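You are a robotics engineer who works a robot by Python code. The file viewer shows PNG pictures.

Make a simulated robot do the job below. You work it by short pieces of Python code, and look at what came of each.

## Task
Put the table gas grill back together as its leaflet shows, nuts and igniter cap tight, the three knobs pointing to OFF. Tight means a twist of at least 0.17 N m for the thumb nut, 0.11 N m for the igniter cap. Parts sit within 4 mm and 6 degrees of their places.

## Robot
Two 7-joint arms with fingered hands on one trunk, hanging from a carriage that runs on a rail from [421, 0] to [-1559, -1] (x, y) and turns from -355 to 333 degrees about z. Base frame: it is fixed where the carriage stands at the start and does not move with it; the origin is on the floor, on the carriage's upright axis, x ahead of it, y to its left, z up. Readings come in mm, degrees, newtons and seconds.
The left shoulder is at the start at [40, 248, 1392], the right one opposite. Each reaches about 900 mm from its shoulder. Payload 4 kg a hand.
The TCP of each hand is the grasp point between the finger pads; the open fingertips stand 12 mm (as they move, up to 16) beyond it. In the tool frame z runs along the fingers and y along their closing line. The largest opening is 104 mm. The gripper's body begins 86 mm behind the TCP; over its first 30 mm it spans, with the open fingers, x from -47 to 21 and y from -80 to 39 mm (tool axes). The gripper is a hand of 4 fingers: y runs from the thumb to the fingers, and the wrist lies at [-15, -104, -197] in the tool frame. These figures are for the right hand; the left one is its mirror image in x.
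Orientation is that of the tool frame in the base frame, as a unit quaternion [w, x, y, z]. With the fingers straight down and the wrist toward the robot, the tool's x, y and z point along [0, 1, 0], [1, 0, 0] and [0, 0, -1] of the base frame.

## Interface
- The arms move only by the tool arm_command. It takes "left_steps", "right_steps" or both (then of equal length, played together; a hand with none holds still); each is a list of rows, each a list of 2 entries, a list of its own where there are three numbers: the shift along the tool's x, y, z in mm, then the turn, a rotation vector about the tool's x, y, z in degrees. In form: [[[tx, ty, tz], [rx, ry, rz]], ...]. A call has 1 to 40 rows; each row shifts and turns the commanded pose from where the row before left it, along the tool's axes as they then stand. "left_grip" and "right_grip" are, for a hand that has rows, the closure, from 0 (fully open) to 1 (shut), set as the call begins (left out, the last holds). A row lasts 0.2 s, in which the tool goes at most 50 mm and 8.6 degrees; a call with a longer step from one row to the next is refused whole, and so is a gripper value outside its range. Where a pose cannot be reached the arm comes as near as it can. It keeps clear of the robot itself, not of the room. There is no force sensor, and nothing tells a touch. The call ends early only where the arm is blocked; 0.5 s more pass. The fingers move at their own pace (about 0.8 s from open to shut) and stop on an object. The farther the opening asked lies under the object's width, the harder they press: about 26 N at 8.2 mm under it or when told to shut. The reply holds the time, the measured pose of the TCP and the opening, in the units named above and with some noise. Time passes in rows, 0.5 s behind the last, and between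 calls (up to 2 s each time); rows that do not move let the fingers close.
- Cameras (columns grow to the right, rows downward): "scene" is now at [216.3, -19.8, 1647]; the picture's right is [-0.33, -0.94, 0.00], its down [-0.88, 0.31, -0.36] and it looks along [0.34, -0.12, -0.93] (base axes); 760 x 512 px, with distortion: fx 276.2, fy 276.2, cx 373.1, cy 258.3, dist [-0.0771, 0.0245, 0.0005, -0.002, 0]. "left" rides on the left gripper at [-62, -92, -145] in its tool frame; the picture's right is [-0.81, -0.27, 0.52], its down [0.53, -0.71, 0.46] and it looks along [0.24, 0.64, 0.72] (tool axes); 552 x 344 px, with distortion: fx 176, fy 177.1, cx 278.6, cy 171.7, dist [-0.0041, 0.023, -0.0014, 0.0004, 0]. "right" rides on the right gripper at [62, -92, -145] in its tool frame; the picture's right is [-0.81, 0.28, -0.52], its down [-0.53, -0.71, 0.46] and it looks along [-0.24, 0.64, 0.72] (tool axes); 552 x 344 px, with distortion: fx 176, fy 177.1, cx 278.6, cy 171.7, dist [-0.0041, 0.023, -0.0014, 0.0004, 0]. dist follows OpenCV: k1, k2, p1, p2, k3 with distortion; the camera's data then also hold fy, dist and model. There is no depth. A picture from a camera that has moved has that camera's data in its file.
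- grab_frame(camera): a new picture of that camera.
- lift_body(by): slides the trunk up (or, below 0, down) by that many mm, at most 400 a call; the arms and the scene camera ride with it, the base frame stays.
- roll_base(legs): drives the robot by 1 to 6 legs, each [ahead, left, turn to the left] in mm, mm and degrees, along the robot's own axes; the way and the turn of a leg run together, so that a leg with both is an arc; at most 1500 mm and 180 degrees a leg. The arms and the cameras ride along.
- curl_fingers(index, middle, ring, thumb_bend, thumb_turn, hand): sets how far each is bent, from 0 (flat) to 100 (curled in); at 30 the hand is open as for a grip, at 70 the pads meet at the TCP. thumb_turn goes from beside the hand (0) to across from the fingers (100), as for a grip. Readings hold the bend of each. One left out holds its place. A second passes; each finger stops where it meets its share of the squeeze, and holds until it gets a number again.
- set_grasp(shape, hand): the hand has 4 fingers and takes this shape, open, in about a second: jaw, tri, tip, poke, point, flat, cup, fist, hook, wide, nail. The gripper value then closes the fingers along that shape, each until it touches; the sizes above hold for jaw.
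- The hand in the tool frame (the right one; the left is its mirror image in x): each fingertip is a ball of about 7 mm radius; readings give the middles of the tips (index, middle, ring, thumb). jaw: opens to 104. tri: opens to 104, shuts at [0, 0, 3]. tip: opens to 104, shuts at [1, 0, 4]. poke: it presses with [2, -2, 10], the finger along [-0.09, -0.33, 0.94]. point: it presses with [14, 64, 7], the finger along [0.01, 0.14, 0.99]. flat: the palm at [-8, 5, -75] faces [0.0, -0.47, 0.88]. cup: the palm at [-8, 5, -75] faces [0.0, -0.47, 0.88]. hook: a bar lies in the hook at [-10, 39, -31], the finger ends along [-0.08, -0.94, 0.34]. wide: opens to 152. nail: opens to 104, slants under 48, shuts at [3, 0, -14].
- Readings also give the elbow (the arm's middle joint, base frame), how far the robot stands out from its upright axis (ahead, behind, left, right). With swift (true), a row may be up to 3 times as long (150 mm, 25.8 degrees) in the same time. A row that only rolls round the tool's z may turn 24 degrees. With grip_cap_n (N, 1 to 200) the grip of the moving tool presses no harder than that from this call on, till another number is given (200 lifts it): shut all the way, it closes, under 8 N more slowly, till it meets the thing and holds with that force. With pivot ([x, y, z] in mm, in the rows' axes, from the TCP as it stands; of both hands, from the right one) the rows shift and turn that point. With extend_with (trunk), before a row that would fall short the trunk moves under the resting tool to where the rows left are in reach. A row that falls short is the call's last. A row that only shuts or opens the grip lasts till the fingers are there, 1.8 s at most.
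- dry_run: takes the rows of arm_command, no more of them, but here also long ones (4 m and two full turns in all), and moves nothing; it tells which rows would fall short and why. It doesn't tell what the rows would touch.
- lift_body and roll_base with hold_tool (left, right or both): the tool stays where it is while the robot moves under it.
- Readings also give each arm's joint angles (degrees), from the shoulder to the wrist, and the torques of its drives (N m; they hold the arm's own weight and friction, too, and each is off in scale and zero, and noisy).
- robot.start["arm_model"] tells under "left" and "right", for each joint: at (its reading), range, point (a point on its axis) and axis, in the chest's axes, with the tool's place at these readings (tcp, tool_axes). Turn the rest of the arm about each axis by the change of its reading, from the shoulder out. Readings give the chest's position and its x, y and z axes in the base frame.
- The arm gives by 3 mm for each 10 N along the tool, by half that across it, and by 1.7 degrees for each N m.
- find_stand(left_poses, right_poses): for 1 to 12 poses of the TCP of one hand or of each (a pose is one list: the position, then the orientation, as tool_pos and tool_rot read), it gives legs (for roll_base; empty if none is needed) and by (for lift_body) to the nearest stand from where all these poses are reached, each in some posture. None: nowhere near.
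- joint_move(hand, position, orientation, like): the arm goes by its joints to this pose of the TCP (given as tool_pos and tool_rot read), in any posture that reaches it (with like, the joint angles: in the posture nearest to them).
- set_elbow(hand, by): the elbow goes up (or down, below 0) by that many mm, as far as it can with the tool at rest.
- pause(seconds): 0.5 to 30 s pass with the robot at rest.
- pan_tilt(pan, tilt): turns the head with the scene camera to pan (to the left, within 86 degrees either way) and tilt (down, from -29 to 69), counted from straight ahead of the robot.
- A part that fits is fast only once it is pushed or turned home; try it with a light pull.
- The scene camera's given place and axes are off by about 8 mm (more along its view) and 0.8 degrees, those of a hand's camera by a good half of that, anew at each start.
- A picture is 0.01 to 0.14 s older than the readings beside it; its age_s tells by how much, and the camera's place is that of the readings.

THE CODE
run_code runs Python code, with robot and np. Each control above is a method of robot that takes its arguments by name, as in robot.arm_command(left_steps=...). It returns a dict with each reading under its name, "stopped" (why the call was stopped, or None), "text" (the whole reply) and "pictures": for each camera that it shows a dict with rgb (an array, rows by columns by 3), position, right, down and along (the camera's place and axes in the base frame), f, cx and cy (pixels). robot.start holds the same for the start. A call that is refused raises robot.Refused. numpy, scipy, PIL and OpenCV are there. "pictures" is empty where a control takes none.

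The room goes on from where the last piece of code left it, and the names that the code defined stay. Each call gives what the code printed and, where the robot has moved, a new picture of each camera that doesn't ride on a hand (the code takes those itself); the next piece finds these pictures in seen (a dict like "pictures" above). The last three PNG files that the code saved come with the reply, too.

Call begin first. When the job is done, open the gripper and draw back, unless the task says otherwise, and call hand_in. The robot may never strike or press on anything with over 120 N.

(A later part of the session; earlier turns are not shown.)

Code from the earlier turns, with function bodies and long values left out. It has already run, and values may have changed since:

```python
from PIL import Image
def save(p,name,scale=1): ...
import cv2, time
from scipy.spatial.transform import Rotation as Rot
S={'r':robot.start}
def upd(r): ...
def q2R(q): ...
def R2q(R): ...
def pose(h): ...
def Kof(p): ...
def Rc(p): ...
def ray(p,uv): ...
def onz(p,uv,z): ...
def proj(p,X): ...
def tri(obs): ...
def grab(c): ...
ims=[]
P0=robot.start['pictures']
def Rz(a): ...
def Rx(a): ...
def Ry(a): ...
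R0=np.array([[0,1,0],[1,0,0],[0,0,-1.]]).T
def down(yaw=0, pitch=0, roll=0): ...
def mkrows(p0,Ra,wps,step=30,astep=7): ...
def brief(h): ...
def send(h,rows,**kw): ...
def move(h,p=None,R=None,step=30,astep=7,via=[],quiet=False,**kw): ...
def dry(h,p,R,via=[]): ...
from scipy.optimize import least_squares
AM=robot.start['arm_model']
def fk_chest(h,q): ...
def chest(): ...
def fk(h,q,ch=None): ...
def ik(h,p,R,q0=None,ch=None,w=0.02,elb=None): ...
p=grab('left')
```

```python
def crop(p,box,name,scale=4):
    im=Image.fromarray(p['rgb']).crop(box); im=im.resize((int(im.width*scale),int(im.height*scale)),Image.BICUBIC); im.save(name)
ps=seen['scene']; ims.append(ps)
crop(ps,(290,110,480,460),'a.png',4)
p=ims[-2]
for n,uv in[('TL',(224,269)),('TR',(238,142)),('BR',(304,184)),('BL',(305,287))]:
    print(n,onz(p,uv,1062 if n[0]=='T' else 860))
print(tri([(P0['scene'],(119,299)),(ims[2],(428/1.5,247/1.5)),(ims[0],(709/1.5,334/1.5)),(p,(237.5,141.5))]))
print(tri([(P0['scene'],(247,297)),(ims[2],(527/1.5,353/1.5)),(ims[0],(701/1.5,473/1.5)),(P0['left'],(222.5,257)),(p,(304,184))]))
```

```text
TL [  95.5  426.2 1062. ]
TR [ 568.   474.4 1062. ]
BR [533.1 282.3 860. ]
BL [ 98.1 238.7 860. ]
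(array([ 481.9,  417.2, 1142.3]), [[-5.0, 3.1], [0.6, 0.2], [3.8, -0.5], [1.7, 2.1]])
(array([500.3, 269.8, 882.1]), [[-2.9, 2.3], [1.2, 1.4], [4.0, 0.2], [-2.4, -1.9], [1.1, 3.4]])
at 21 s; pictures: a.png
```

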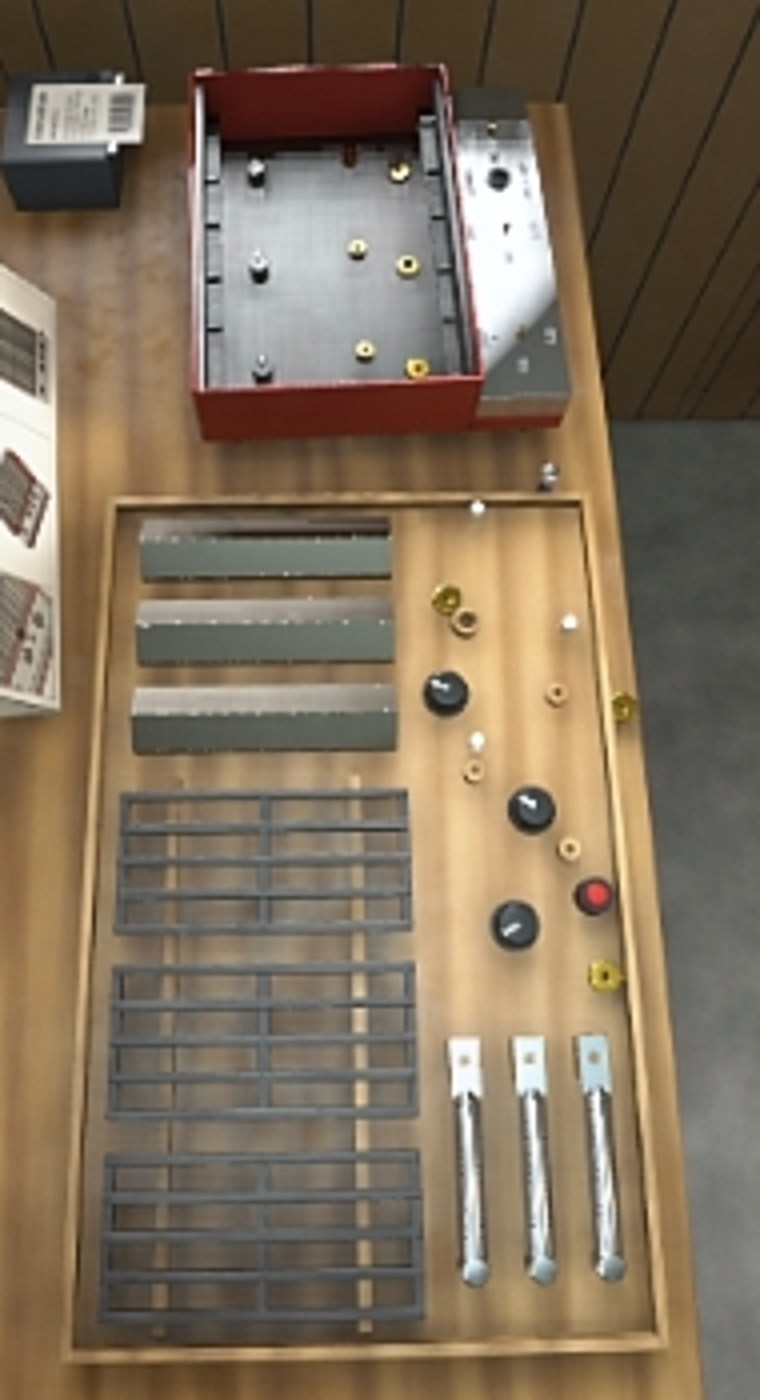

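```python
CAM={}
for h in('left','right'):
    pp=robot.start['pictures'][h];tp=np.array(robot.start[h+'_tool_pos']);TR=q2R(robot.start[h+'_tool_rot'])
    CAM[h]=(TR.T@(pp['position']-tp),TR.T@Rc(pp)); print(CAM[h][0],np.round(CAM[h][1],3))
print(onz(ims[-2],[(224,269),(238,142)],1142))
def align(v,n,roll):
    v=np.array(v,float);v/=np.linalg.norm(v);n=np.array(n,float);n/=np.linalg.norm(n)
    R,_=Rot.align_vectors([n],[v]);return Rot.from_rotvec(n*np.radians(roll)).as_matrix()@R.as_matrix()
n=np.array([-0.1,0.85,-0.5]);n/=np.linalg.norm(n)
for h,v in(('left',[-0.3,0.45,0.84]),('right',[0.3,0.45,0.84])):
  for cx,cz in((-376,1540),(-200,1500)):
    ch=(np.array([cx,0,cz]),np.eye(3))
    for roll in range(0,360,30):
        R=align(v,n,roll);cam=np.array([290,330,1000])-220*n;p=cam-R@CAM[h][0]
        best=None
        for q0 in([10,30,-10,100,0,-60,0],S['r'][h+'_joint angles']):
            q,e,pts=ik(h,p,R,q0,ch)
            if best is None or e<best[1]-0.5:best=(q,e,pts)
        q,e,pts=best
        if e<3: print(h,cx,roll,p,q,'elb',pts[3],'wr',pts[5],'ty',np.round(R[:,1],2).tolist())
```

```text
[ -61.7  -90.5 -144.8] [[-0.8  0.5  0.2]
 [-0.3 -0.7  0.6]
 [ 0.5  0.5  0.7]]
[  63.7  -91.1 -143.4] [[-0.8 -0.5 -0.2]
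 [ 0.3 -0.7  0.6]
 [-0.5  0.5  0.7]]
[[  68.   379.8 1142. ]
 [ 489.1  422.7 1142. ]]
left -200 0 [ 402.4  291.2 1062.3] [ 42.5   0.2 -44.7  39.2 -27.9 -91.5 -40.2] elb [  75.3  227.7 1275.4] wr [ 376.8   89.3 1155.1] ty [0.44, 0.05, -0.9]
left -200 30 [ 405.3  262.4 1012.8] [ 47.6  -5.  -53.5  24.2 -10.5 -83.3 -62.3] elb [  89.3  195.5 1296.8] wr [ 374.9   73.8 1129.1] ty [0.0, -0.06, -1.0]
left -200 60 [379.3 234.3 970.3] [ 46.7  -7.9 -54.7  19.8  -1.  -83.  -88.9] elb [  83.7  178.9 1295. ] wr [ 358.2   59.5 1108.1] ty [-0.45, -0.05, -0.89]
left -200 90 [331.5 214.4 945.9] [  42.5   -1.8  -63.1   33.6   14.   -95.  -112.6] elb [  68.9  210.6 1271. ] wr [ 331.2   50.3 1097.8] ty [-0.79, 0.07, -0.61]
left -200 150 [223.9 216.7 971.4] [  14.6  -19.6   -3.6   61.8  -60.  -114.4  162.9] elb [ -53.6  137.3 1212.6] wr [ 275.8   54.9 1116.8] ty [-0.84, 0.52, 0.16]
left -200 210 [ 190.1  267.1 1063.9] [   8.7  -23.     0.3   78.2  -92.1 -115.    83.6] elb [ -84.5  121.5 1209.4] wr [ 263.6   83.2 1167. ] ty [-0.09, 0.83, 0.54]
left -200 240 [ 216.   295.2 1106.5] [  11.7  -16.4   -5.1   79.   -92.9 -112.4   48.5] elb [ -67.1  153.8 1202.2] wr [ 280.9   97.3 1187.9] ty [0.36, 0.82, 0.44]
left -200 270 [ 263.9  315.2 1130.8] [  17.2  -11.3   -8.8   74.8  -87.8 -106.1   19.2] elb [ -37.1  180.  1206. ] wr [ 308.   106.6 1198.2] ty [0.7, 0.7, 0.15]
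left -200 300 [ 320.7  321.6 1130.4] [  24.3   -6.3  -14.7   66.   -75.3 -100.7   -4.8] elb [  -0.4  204.9 1219.2] wr [ 338.1  108.2 1195. ] ty [0.84, 0.49, -0.23]
left -200 330 [ 371.4  312.8 1105.3] [ 32.8  -1.7 -26.   53.7 -55.3 -96.7 -23.9] elb [  38.8  225.  1242.8] wr [ 363.3  101.9 1179.2] ty [0.75, 0.25, -0.62]
right -200 0 [ 186.6  259.7 1054.8] [ 30.7  -9.7 -51.3  53.   77.2 -70.5 117.2] elb [  17.6 -170.1 1238.2] wr [ 259.6   71.5 1151.2] ty [-0.37, -0.06, -0.93]
right -200 30 [ 207.3  289.  1100.6] [ 33.9 -10.7 -53.4  53.1  89.4 -67.3 145. ] elb [  30.3 -163.6 1249.3] wr [ 267.3   87.5 1177. ] ty [-0.74, 0.04, -0.67]
right -200 60 [ 252.2  311.5 1129.9] [ 52.7  -8.7 -83.6  46.5 -41.7  49.6 -19.3] elb [  93.6 -169.  1311.3] wr [ 289.1  100.8 1195.1] ty [-0.92, 0.24, -0.3]
right -200 90 [ 309.3  321.2 1134.8] [  44.6  -21.1  -45.6   31.3  104.   -57.1 -172. ] elb [  62.3 -110.8 1305.4] wr [ 319.   107.7 1201. ] ty [-0.87, 0.48, 0.1]
right -200 300 [232.3 211.7 964.1] [ 37.7 -14.2 -51.3  30.6  68.6 -57.1  52.2] elb [  44.1 -145.5 1267.6] wr [ 290.3   47.8 1104.9] ty [0.51, 0.08, -0.86]
right -200 330 [ 195.8  231.4 1004.8] [ 31.6 -10.3 -50.5  46.3  68.9 -67.2  86.5] elb [  22.  -167.1 1242.1] wr [ 268.    57.  1124.9] ty [0.09, -0.05, -1.0]
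at 21 s; pictures: none, as the robot has not moved
```

```python
move('left',[140,100,1280],down(10,15))
r=upd(robot.roll_base(legs=[[200,0,0]]))
v=[-0.3,0.45,0.84]
R=align(v,n,300);cam=np.array([290,330,1020])-290*n;p=cam-R@CAM['left'][0]
print(p,dry('left',p,R))
print(ik('left',p,R))
```

```text
left t 22.3 pos [ 139.6   99.3 1280.3] yaw 10.1 z [0.258, 0.048, -0.965] open 103.9 q [20.1, 14.7, -37.6, 123.4, -14.9, -94.9, 45.3] elb [-200.3, 314.6, 1251.4]
[ 327.8  261.6 1185.7] every row is in reach
left fingertips at the last pose, as now bent (base frame): [[373.0, 291.0, 1168.0], [375.0, 296.0, 1184.0], [380.0, 297.0, 1200.0], [276.0, 234.0, 1201.0]]
(array([  23.8,  -10.9,  -18.5,   66.9,  -78.1, -106.2,   -5.2]), np.float64(0.007616595324921129), array([[-137.6,  176.6, 1541.6],
       [-137.5,  248.4, 1541.6],
       [ -98.9,  229.9, 1454.2],
       [  17. ,  177.1, 1263.6],
       [ 122.7,  134.8, 1238.5],
       [ 345.2,   48.2, 1250.3],
       [ 350.1,  101.3, 1236.8]]))
at 24 s; pictures: scene
```

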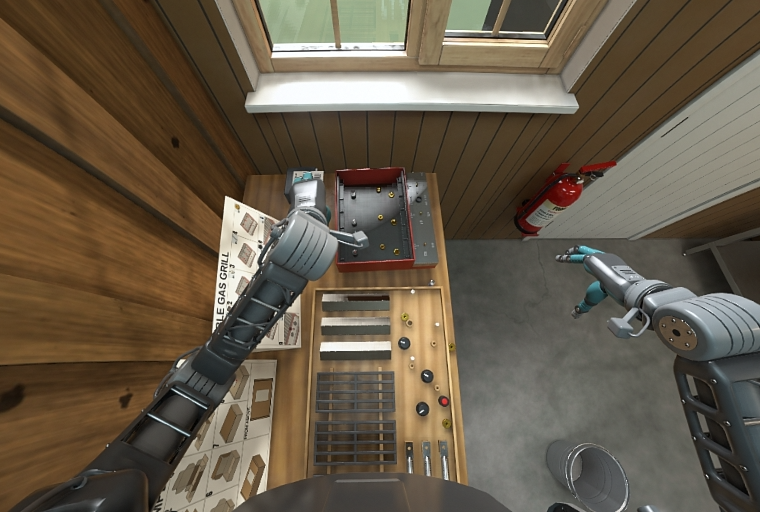

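```python
move('left',p,R)
pl=grab('left');save(pl,'l.png',2)
def rect(p,o,ex,ey,w,h,res,name=None):
    # plane: o + ex*u + ey*v  (mm), picture columns along ex, rows along ey
    u,v=np.meshgrid(np.arange(int(w/res))*res,np.arange(int(h/res))*res)
    X=np.array(o,float)+u[...,None]*np.array(ex,float)+v[...,None]*np.array(ey,float)
    uv=proj(p,X.reshape(-1,3)).reshape(u.shape+(2,)).astype(np.float32)
    behind=((X-p['position'])@np.array(p['along']))<1
    uv[behind]=-10
    im=cv2.remap(p['rgb'],uv[...,0],uv[...,1],cv2.INTER_CUBIC)
    if name: Image.fromarray(im).save(name)
    return im
TL=np.array([68,380,1142.]);TR=np.array([487,421,1142.]);BR=np.array([505,272,872.])
ex=(TR-TL)/np.linalg.norm(TR-TL);ey=BR-TR;ey-=ex*(ey@ex);ey/=np.linalg.norm(ey)
_=rect(pl,TL-20*ex-20*ey,ex,ey,470,350,0.35,'a.png')
```

```text
left t 27.2 pos [ 326.8  262.5 1186.3] yaw 30.5 z [-0.53, 0.838, -0.129] open 103.9 q [27.8, -1.9, -32.2, 67.5, -62.5, -115.3, -2.3] elb [36.6, 221.1, 1267.5]
at 27 s; pictures: scene, l.png, a.png
```

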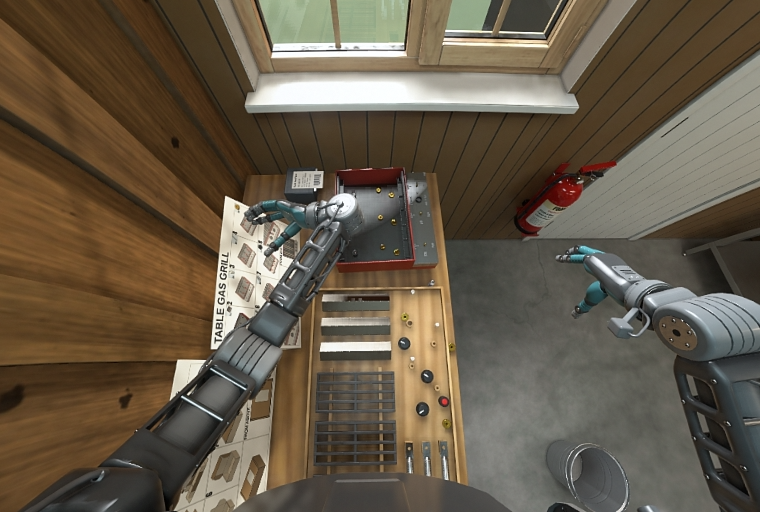

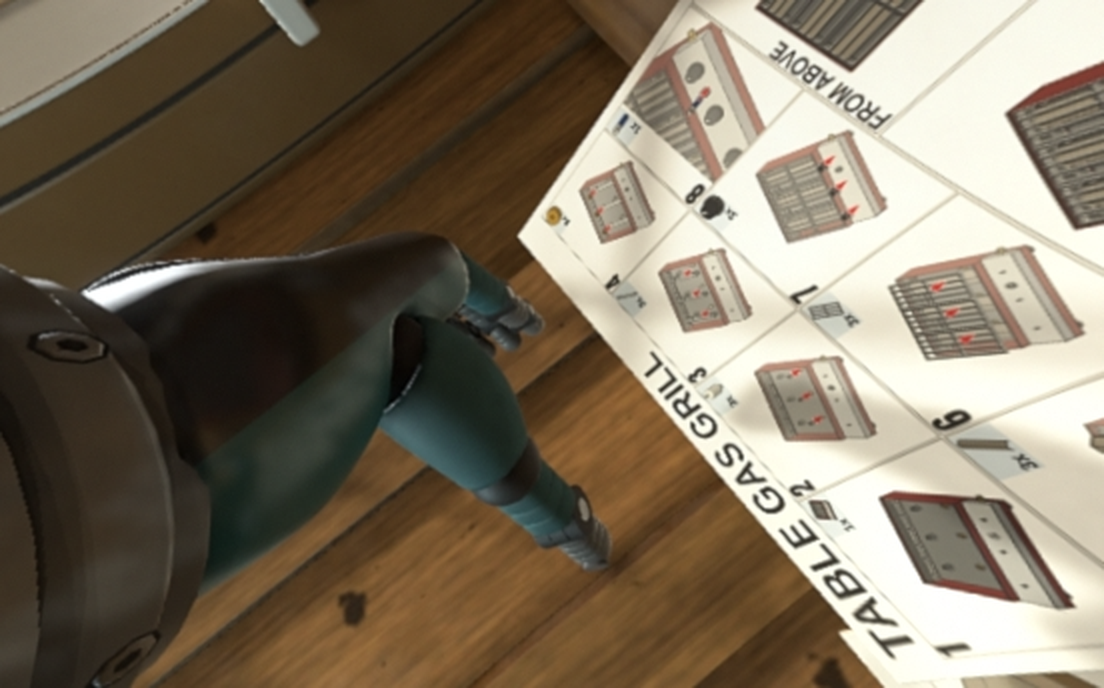

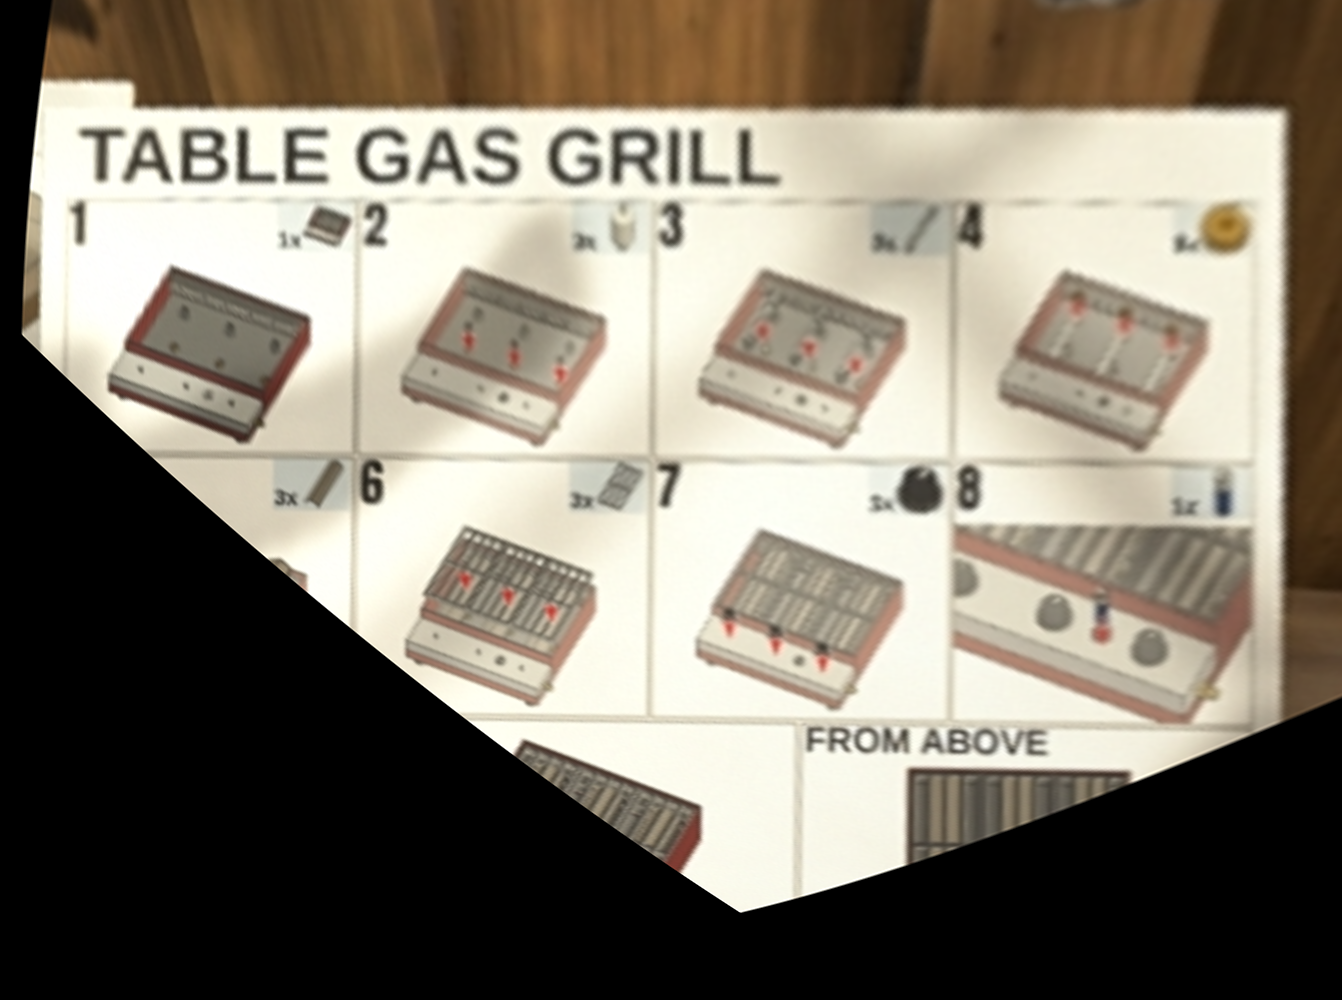

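```python
LP=[pl]
R=down(0); R=pose('left')[1]
R=Rx(-12)@R
for tp in([400,330,1180],[260,320,1180]):
    print(dry('left',tp,R)[:60])
    move('left',tp,R)
    LP.append(grab('left'))
_=rect(LP[1],TL+150*ex+20*ey,ex,ey,300,260,0.22,'a.png')
_=rect(LP[2],TL-10*ex+20*ey,ex,ey,300,260,0.22,'b.png')
save(LP[1],'c.png',2)
```

```text
every row is in reach
left fingertips at the last pose, as n
left t 28.5 pos [ 400.6  327.3 1182.1] yaw 27.3 z [-0.53, 0.793, -0.301] open 103.9 q [37.1, -0.1, -21.4, 58.0, -51.1, -103.0, -2.5] elb [82.6, 237.4, 1298.4]
every row is in reach
left fingertips at the last pose, as n
left t 30.0 pos [ 259.1  322.1 1179.2] yaw 27.0 z [-0.526, 0.796, -0.301] open 103.9 q [12.4, 6.8, -24.7, 95.5, -55.6, -114.2, -9.4] elb [-40.5, 272.0, 1231.4]
at 30 s; pictures: scene, a.png, b.png, c.png
```

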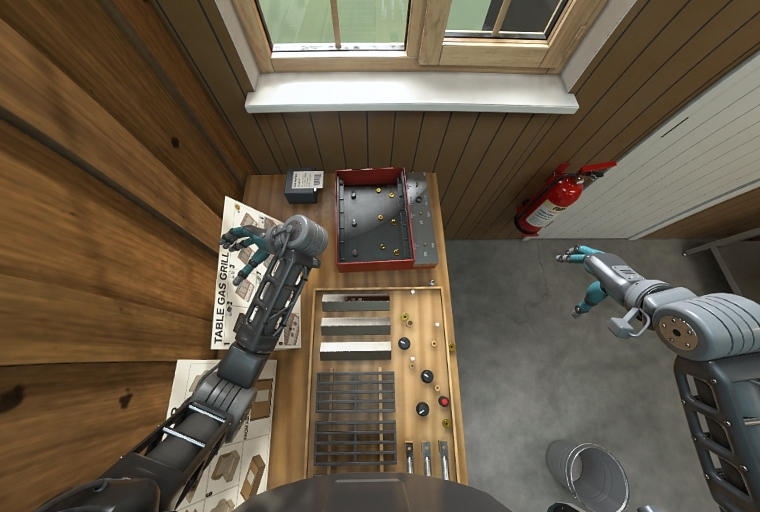

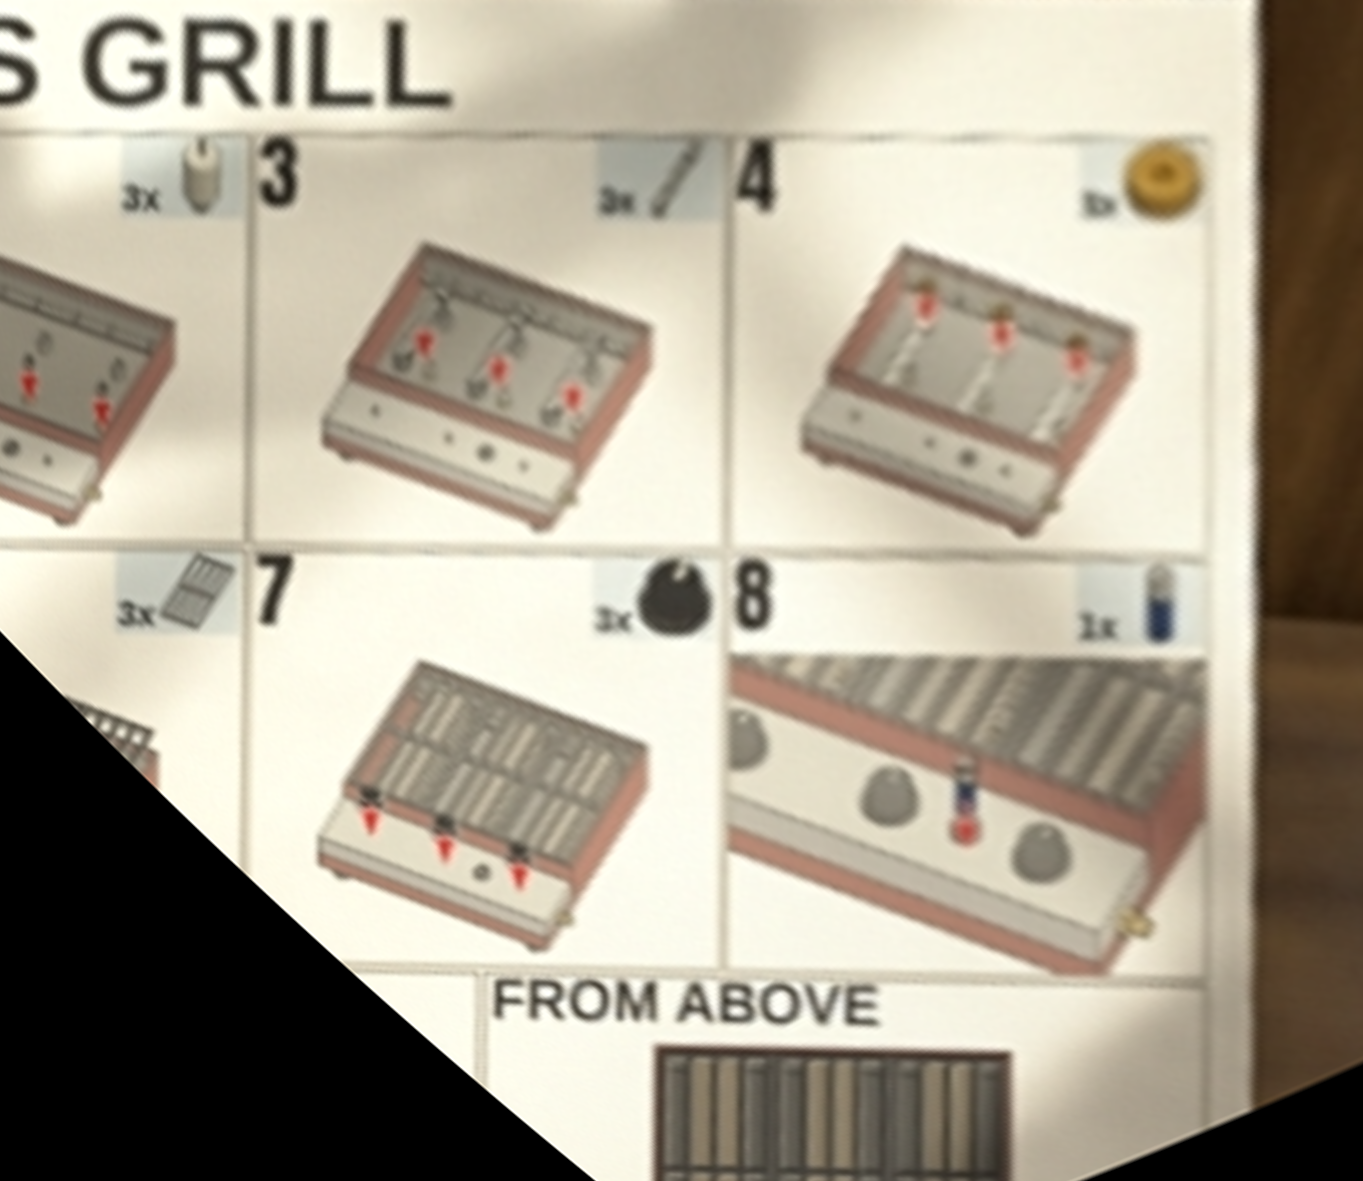

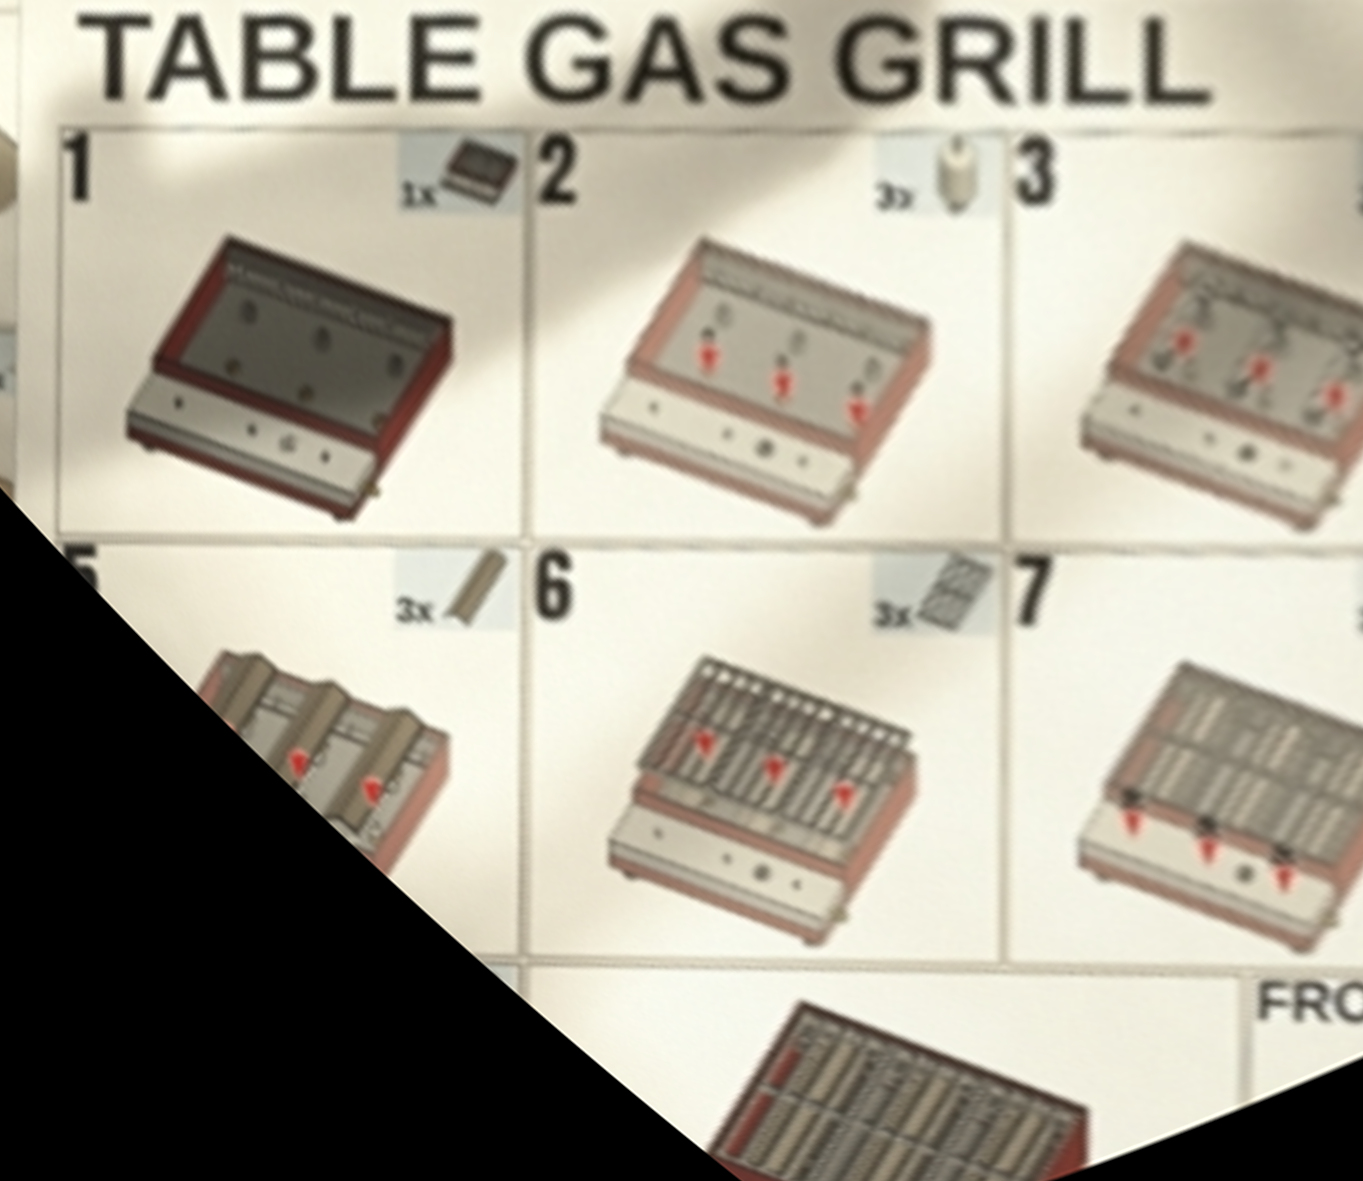

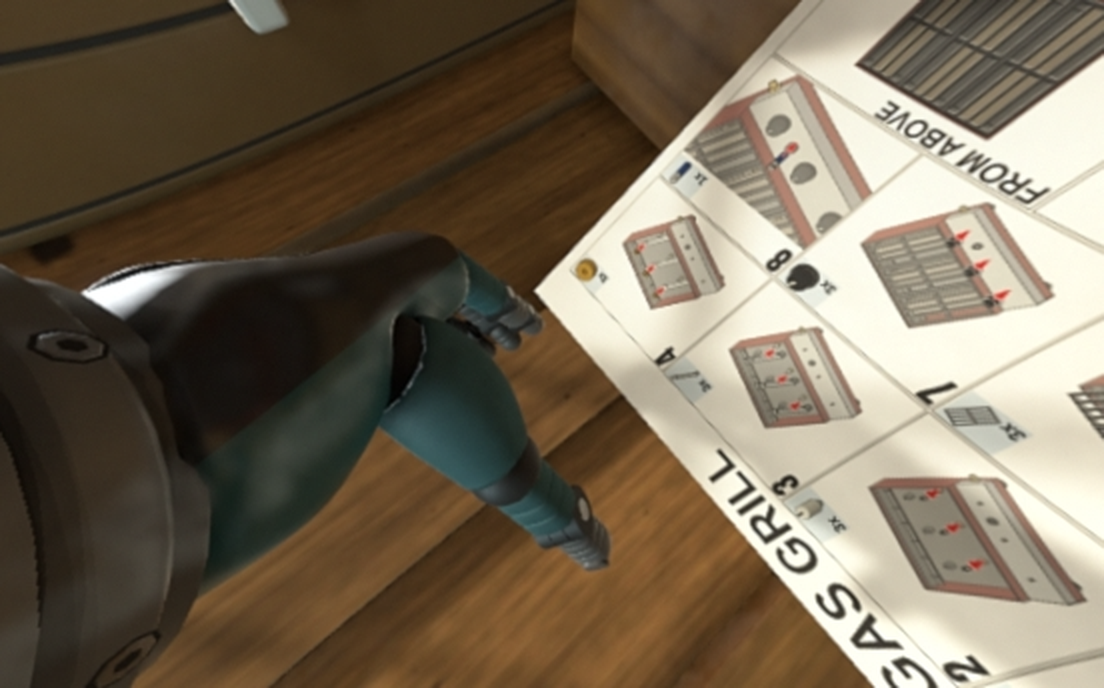

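```python
R2=Rx(-22)@R
move('left',[300,220,1150],R2)
for tp in([400,235,1050],[250,215,1050]):
    print(dry('left',tp,R2)[:200])
    move('left',tp,R2)
    LP.append(grab('left'))
_=rect(LP[3],TL+150*ex+130*ey,ex,ey,300,220,0.22,'a.png')
_=rect(LP[4],TL-10*ex+130*ey,ex,ey,300,220,0.22,'b.png')
```

```text
left t 31.4 pos [ 301.6  218.5 1149.7] yaw 18.1 z [-0.527, 0.624, -0.577] open 103.9 q [21.4, -1.6, -24.7, 86.7, -36.5, -115.0, -0.1] elb [7.3, 225.1, 1249.5]
every row is in reach
left fingertips at the last pose, as now bent (base frame): [[445.0, 251.0, 1017.0], [447.0, 264.0, 1027.0], [453.0, 274.0, 1040.0], [348.0, 222.0, 1076.0]]
left t 33.2 pos [ 400.1  236.1 1050. ] yaw 18.1 z [-0.527, 0.624, -0.577] open 103.9 q [43.0, -2.0, -34.9, 39.1, -17.8, -91.7, 17.5] elb [101.6, 220.3, 1323.7]
every row is in reach
left fingertips at the last pose, as now bent (base frame): [[295.0, 229.0, 1016.0], [297.0, 242.0, 1027.0], [302.0, 252.0, 1040.0], [198.0, 199.0, 1076.0]]
left t 34.9 pos [ 247.6  215.5 1049.9] yaw 18.4 z [-0.531, 0.62, -0.578] open 103.9 q [16.4, 8.4, -37.9, 84.3, -22.0, -111.0, 18.8] elb [-21.0, 278.0, 1238.7]
at 35 s; pictures: scene, a.png, b.png
```

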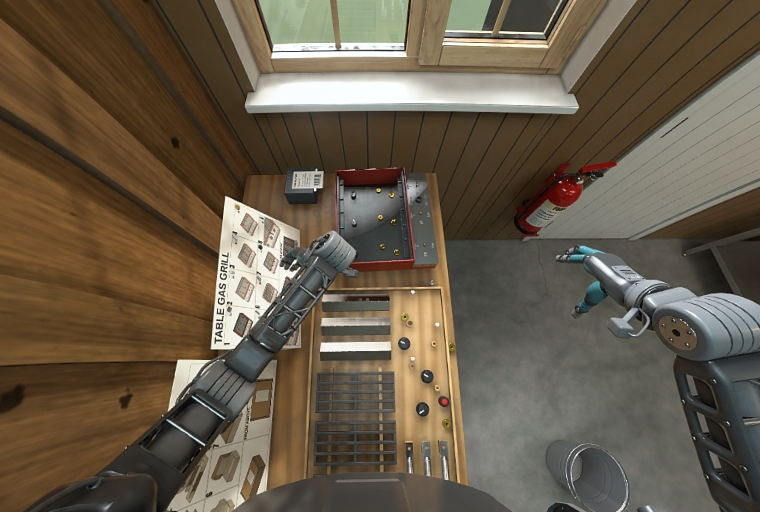

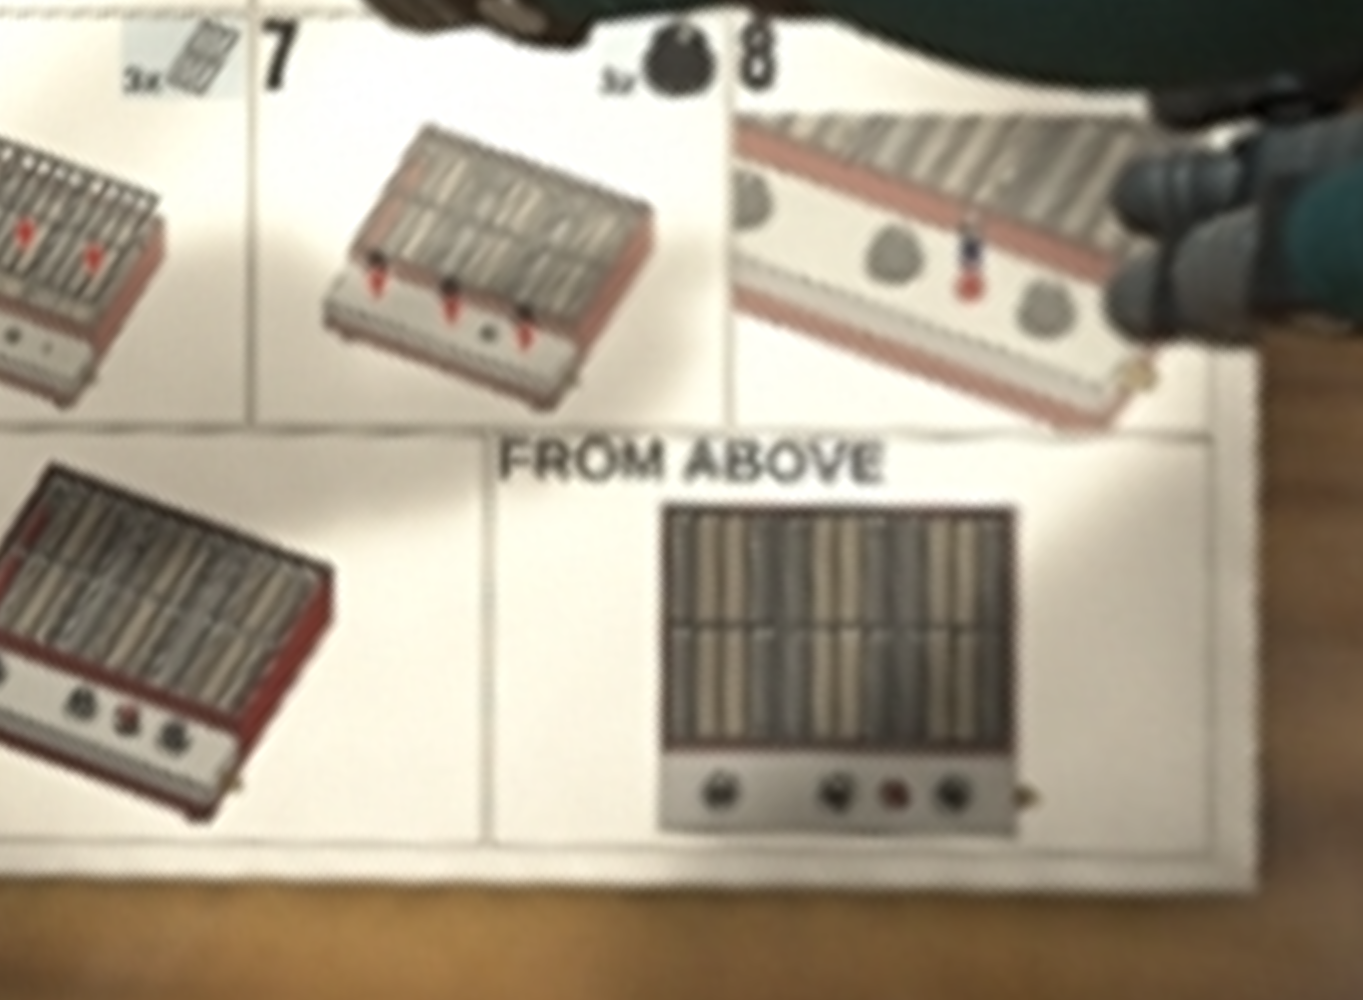

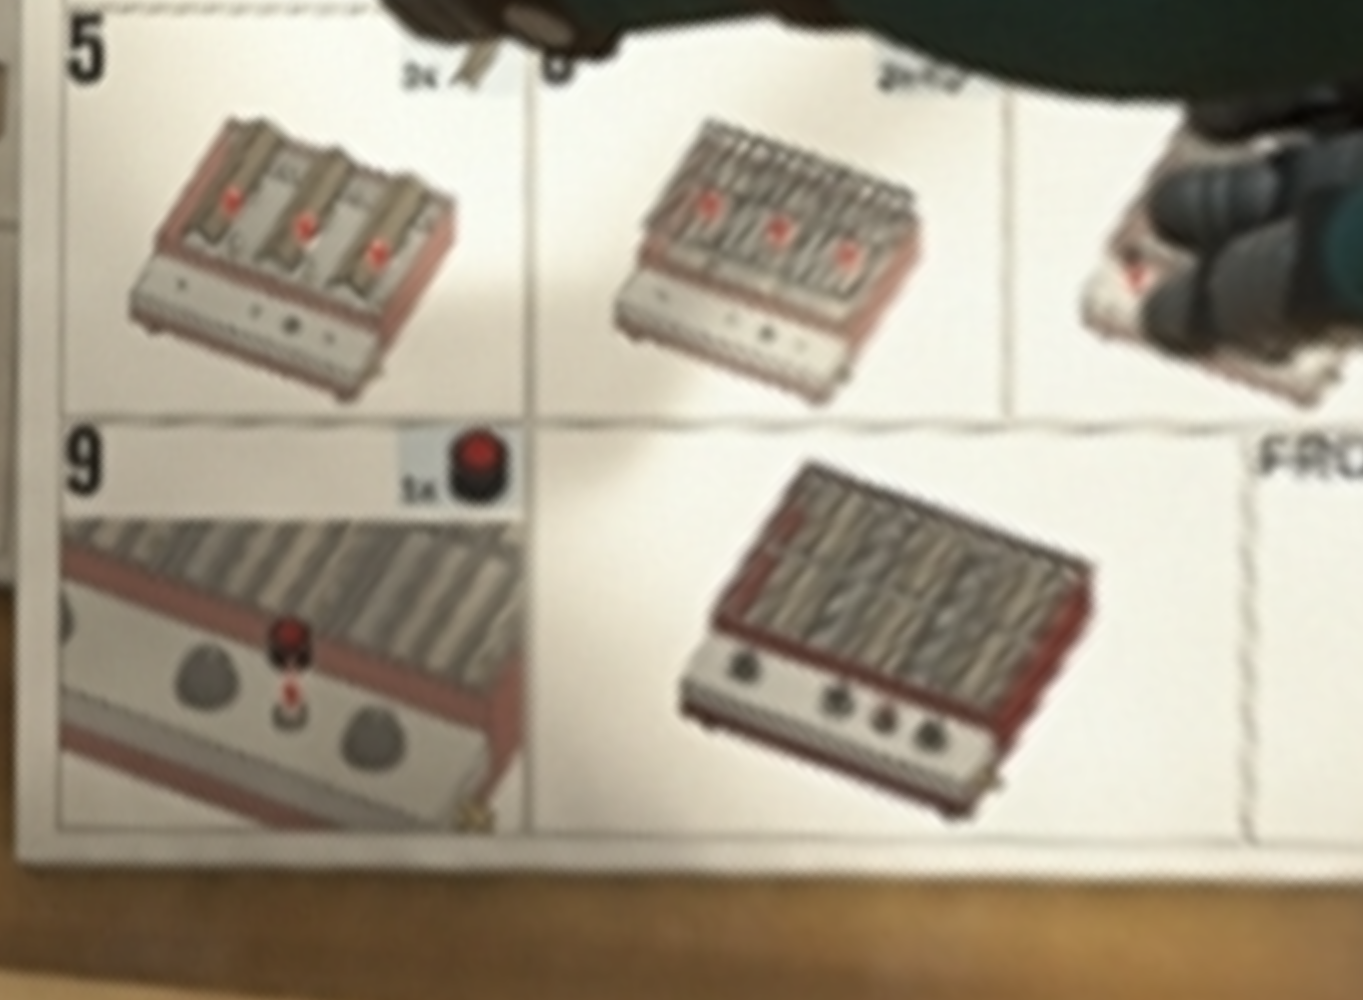

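```python
move('left',[300,190,1200],R2)
move('left',[330,200,1280],down(0,15))
def snap(h):
    r=robot.grab_frame(camera=h); p=r['pictures'][h]
    if h!='scene': p['tp'],p['TR']=pose(h)
    p['h']=h; p['ch']=chest(); p['t']=S['r']['time']
    return p
print(dry('right',[200,-200,1050],down(0)))
move('right',[200,-200,1050],down(0))
p=snap('right');save(p,'a.png',2)
print(list(robot.grab_frame(camera='right').keys()))
```

```text
left t 38.8 pos [ 302.1  188.7 1198.9] yaw 18.6 z [-0.534, 0.619, -0.576] open 103.9 q [92.3, 18.6, -119.3, 88.6, 74.7, -99.5, 62.7] elb [180.6, 328.0, 1537.7]
STOPPED: stopped in row 8 (left hand): the arm was blocked; the commanded pose is now the measured one
left t 41.4 pos [ 317.6  192.1 1245.4] yaw 2.9 z [-0.11, 0.328, -0.938] open 103.9 q [106.3, 39.9, -122.9, 118.6, 55.2, -77.9, 82.4] elb [125.3, 437.9, 1599.5]
every row is in reach
right fingertips at the last pose, as now bent (base frame): [[257.0, -193.0, 1048.0], [258.0, -210.0, 1047.0], [258.0, -227.0, 1051.0], [140.0, -199.0, 1049.0]]
right t 44.0 pos [ 199.5 -200.3 1050.5] yaw 0.0 z [0.0, 0.0, -1.0] open 103.6 q [-20.9, 26.0, -19.6, 123.9, -4.2, -62.5, 33.9] elb [-215.0, -382.6, 1252.4]
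['stopped', 'text', 'taken', 'pictures']
at 44 s; pictures: scene, a.png
```

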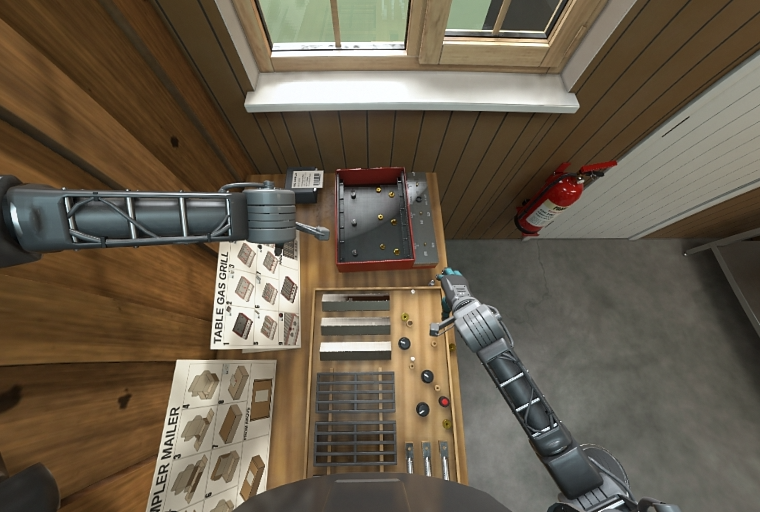

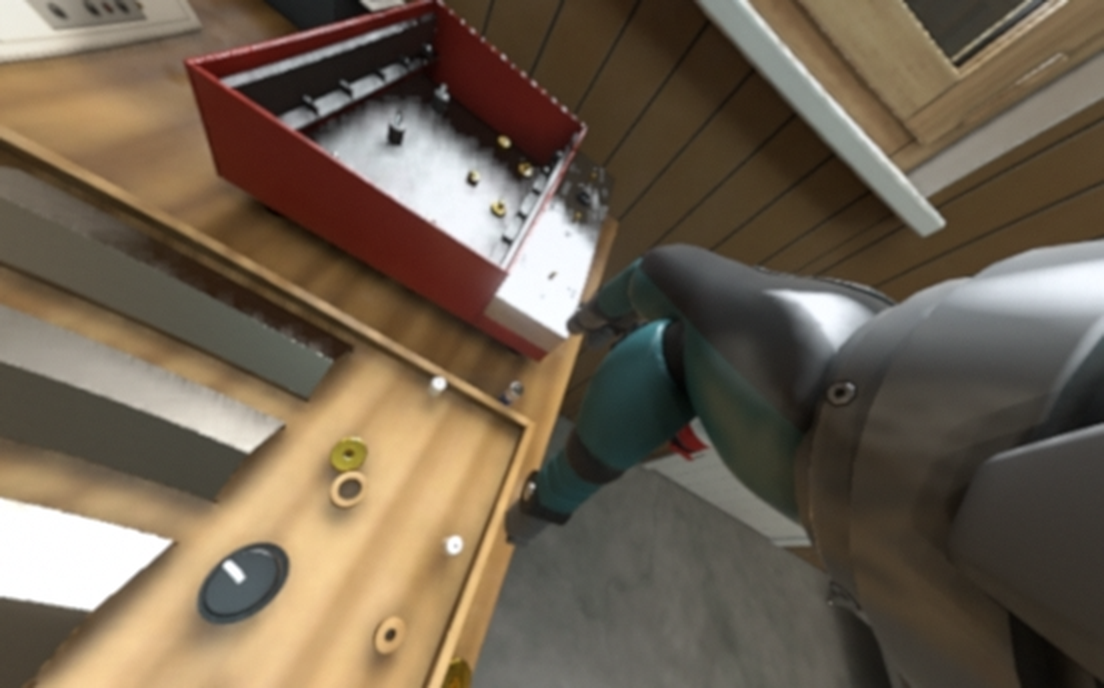

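```python
def jac(h,q,ch=None):
    c,C=ch or chest();m=AM[h];R=np.eye(3);t=np.zeros(3);pts=[];axs=[]
    for i in range(7):
        a=np.array(m['axis'][i]);a=a/np.linalg.norm(a);p=np.array(m['point'][i])
        pts.append(R@p+t);axs.append(R@a)
        Ri=Rot.from_rotvec(a*np.radians(q[i]-m['at'][i])).as_matrix()
        t=t+R@(p-Ri@p);R=R@Ri
    P=C@(R@np.array(m['tcp'])+t)+c;RR=C@R@np.array(m['tool_axes']).T
    pts=np.array(pts)@C.T+c;axs=np.array(axs)@C.T
    J=np.r_[np.cross(axs,P-pts).T,axs.T*200]
    return P,RR,pts,J
def simpath(h,wps,q0=None,ch=None,step=20,astep=5):
    q=np.array(q0 if q0 is not None else S['r'][h+'_joint angles'],float);out=[]
    p,R,_,_=jac(h,q,ch)
    for p1,R1 in wps:
        p1=np.array(p1,float);R1=R if R1 is None else R1
        rv=Rot.from_matrix(R.T@R1).as_rotvec()
        n=max(1,int(np.ceil(np.linalg.norm(p1-p)/step)),int(np.ceil(np.degrees(np.linalg.norm(rv))/astep)))
        for i in range(1,n+1):
            pt=p+(p1-p)*i/n;Rt=R@Rot.from_rotvec(rv*i/n).as_matrix()
            for it in range(4):
                P,RR,pts,J=jac(h,q,ch)
                e=np.r_[pt-P,200*Rot.from_matrix(Rt@RR.T).as_rotvec()]
                q=q+np.degrees(J.T@np.linalg.solve(J@J.T+25*np.eye(6),e))
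            out.append((q.copy(),pts[3].copy(),np.linalg.norm(e)))
        p,R=p1,R1
    return out
def check(h,wps,q0=None,ch=None,verbose=True):
    o=simpath(h,wps,q0,ch);rg=np.array(AM[h]['range']);Q=np.array([x[0] for x in o]);E=np.array([x[1] for x in o])
    mg=np.minimum(Q-rg[:,0],rg[:,1]-Q).min(0);err=max(x[2] for x in o)
    ok=mg.min()>2 and err<3 and E[:,1].max()<400
    if verbose or not ok: print('check',h,'ok' if ok else 'BAD','margins',mg.round(0),'err %.1f'%err,'elb ymax %.0f zmin %.0f'%(E[:,1].max(),E[:,2].min()),'qend',Q[-1].round(0))
    return ok
print(S['r']['left_joint torques'])
check('left',[([330,0,1260],down(-20,0))])
check('left',[([330,-30,1300],down(-20,0))])
def swivel(h,p,R,q0=None,ch=None,n=40,d=0.1):
    q0=np.array(q0 if q0 is not None else S['r'][h+'_joint angles'],float);res=[]
    for sg in(1,-1):
        q=q0.copy();prev=None
        for i in range(n):
            for it in range(5):
                P,RR,pts,J=jac(h,q,ch);e=np.r_[p-P,200*Rot.from_matrix(R@RR.T).as_rotvec()]
                q=q+np.degrees(J.T@np.linalg.solve(J@J.T+25*np.eye(6),e))
            res.append((sg*i,q.copy(),pts[3].copy()))
            nv=np.linalg.svd(J)[2][-1]
            if prev is None: nv=nv*sg*np.sign(nv[np.argmax(abs(nv))])
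            elif nv@prev<0: nv=-nv
            prev=nv;q=q+np.degrees(nv*d)
    res.sort(key=lambda x:x[0]);return res
qq=simpath('left',[([330,0,1260],down(-20,0))])[-1][0]
for i,q,e in swivel('left',np.array([330,0,1260]),down(-20,0),qq)[::4]: print(i,q.round(0),e.round(0))
```

```text
[15.11, -0.38, 7.72, -0.67, -0.55, -0.21, 0.04]
check left BAD margins [ 64.  50.  25.  26. 109.  39.  90.] err 0.0 elb ymax 432 zmin 1577 qend [ 100.   27. -113.  112.   52.  -58.   80.]
check left BAD margins [ 64.  46.  25.  25. 106.  38.  90.] err 0.0 elb ymax 431 zmin 1595 qend [ 102.   23. -109.  110.   58.  -61.   79.]
-39 [ 146.  -31. -165.  112.  -29.  -12.  226.] [  41.   75. 1749.]
-35 [ 145.  -27. -163.  112.  -15.  -11.  209.] [  51.   92. 1754.]
-31 [ 144.  -24. -161.  112.    0.  -10.  192.] [  60.  108. 1757.]
-27 [ 142.  -21. -160.  112.   15.  -11.  174.] [  68.  123. 1758.]
-23 [ 141.  -17. -158.  112.   29.  -12.  157.] [  78.  142. 1759.]
-19 [ 139.  -12. -155.  112.   42.  -15.  140.] [  91.  167. 1756.]
-15 [ 135.   -5. -151.  112.   53.  -21.  123.] [ 110.  205. 1747.]
-11 [ 129.    5. -144.  112.   58.  -30.  108.] [ 133.  258. 1722.]
-7 [ 120.   15. -134.  112.   58.  -40.   96.] [ 151.  311. 1678.]
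-3 [ 109.   23. -122.  112.   55.  -50.   87.] [ 161.  352. 1622.]
0 [ 100.   27. -113.  112.   52.  -58.   80.] [ 162.  373. 1577.]
4 [ 87.  31. -99. 112.  48. -66.  72.] [ 157.  388. 1516.]
8 [ 73.  31. -85. 112.  42. -74.  64.] [ 145.  391. 1456.]
12 [ 60.  29. -72. 112.  36. -80.  56.] [ 127.  380. 1398.]
16 [ 48.  24. -59. 112.  29. -86.  46.] [ 102.  355. 1344.]
20 [ 37.  16. -47. 112.  20. -91.  35.] [  71.  317. 1297.]
24 [ 28.   6. -38. 112.  10. -94.  23.] [  37.  266. 1263.]
28 [ 20.  -5. -29. 112.  -1. -95.  11.] [   1.  206. 1247.]
32 [ 14. -17. -22. 112. -12. -94.  -2.] [ -33.  141. 1249.]
36 [  9. -31. -16. 112. -22. -90. -15.] [ -62.   77. 1273.]
at 44 s; pictures: none, as the robot has not moved
```

```python
move('left',[380,-30,1260],down(-20,0),step=20,astep=4)
for i in range(3):
    r=upd(robot.set_elbow(hand='left',by=-100)); brief('left')
```

```text
left t 47.6 pos [ 380.8  -29.1 1262.2] yaw -19.8 z [0.0, 0.003, -1.0] open 103.9 q [97.9, 20.7, -111.0, 98.6, 57.3, -54.7, 73.7] elb [176.0, 337.9, 1570.5]
left t 49.0 pos [ 380.6  -29.2 1262.2] yaw -19.8 z [0.0, 0.003, -1.0] open 103.9 q [78.2, 23.9, -89.1, 98.5, 46.6, -68.0, 61.9] elb [166.9, 349.5, 1476.3]
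left t 50.2 pos [ 380.7  -29.4 1262.6] yaw -19.8 z [0.0, 0.003, -1.0] open 103.9 q [56.8, 19.1, -64.5, 98.6, 32.8, -80.5, 46.6] elb [135.4, 325.8, 1378.4]
left t 51.7 pos [ 380.6  -29.5 1262.7] yaw -19.8 z [0.0, 0.003, -1.0] open 103.9 q [33.6, -0.4, -36.1, 98.6, 8.1, -90.5, 20.4] elb [63.3, 225.1, 1281.4]
at 52 s; pictures: scene
```

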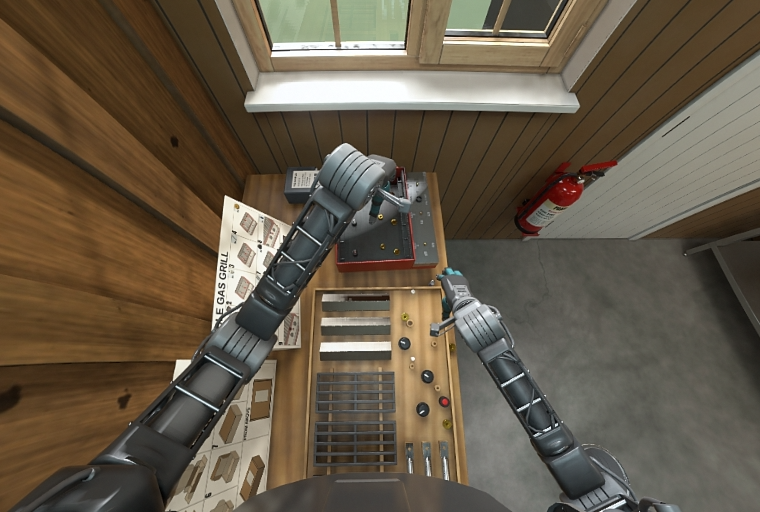

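```python
_move=move
def move(h,p=None,R=None,via=[],force=False,**kw):
    p0,Ra=pose(h)
    if p is None:p=p0
    if not check(h,list(via)+[(p,R)],verbose=False) and not force: raise RuntimeError('path check failed')
    return _move(h,p,R,via=via,**kw)
move('left',[350,130,1280],down(-10,15),step=20)
SV=[]
def survey(h,poses,lst=None,wait=0.5):
    for p,R in poses:
        if not check(h,[(p,R)],verbose=False): print('skip',p); continue
        r=move(h,p,R,quiet=True)
        if r.get('stopped'): break
        upd(robot.pause(seconds=wait))
        (SV if lst is None else lst).append(snap(h))
def sheet(ps,name,cols=2,scale=1.3):
    w,hh=int(552*scale),int(344*scale);rows=(len(ps)+cols-1)//cols
    im=Image.new('RGB',(w*cols,hh*rows))
    for i,p in enumerate(ps): im.paste(Image.fromarray(p['rgb']).resize((w,hh),Image.LANCZOS),((i%cols)*w,(i//cols)*hh))
    im.save(name)
survey('right',[([200,-270,980],down(0)),([100,-270,980],down(0)),([60,-230,980],down(-30,-10)),([130,-260,980],down(40,-15)),([230,-200,990],down(60,-10)),([200,-130,990],down(20,-20,0)),([150,-300,1000],down(-40,0,15)),([120,-200,1020],down(10,-25,-10))])
sheet(SV,'a.png');brief('right')
```

```text
left t 54.1 pos [ 349.9  130.3 1278.2] yaw -10.2 z [0.25, -0.052, -0.967] open 103.9 q [18.3, 27.7, -28.5, 126.2, 11.3, -79.4, 31.3] elb [-16.7, 386.9, 1267.2]
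right t 72.8 pos [ 118.8 -200.6 1018.9] yaw 10.0 z [-0.384, -0.247, -0.89] open 103.6 q [-11.8, 31.2, -31.3, 120.6, 5.9, -86.6, 24.9] elb [-170.7, -401.9, 1253.6]
at 73 s; pictures: scene, a.png
```

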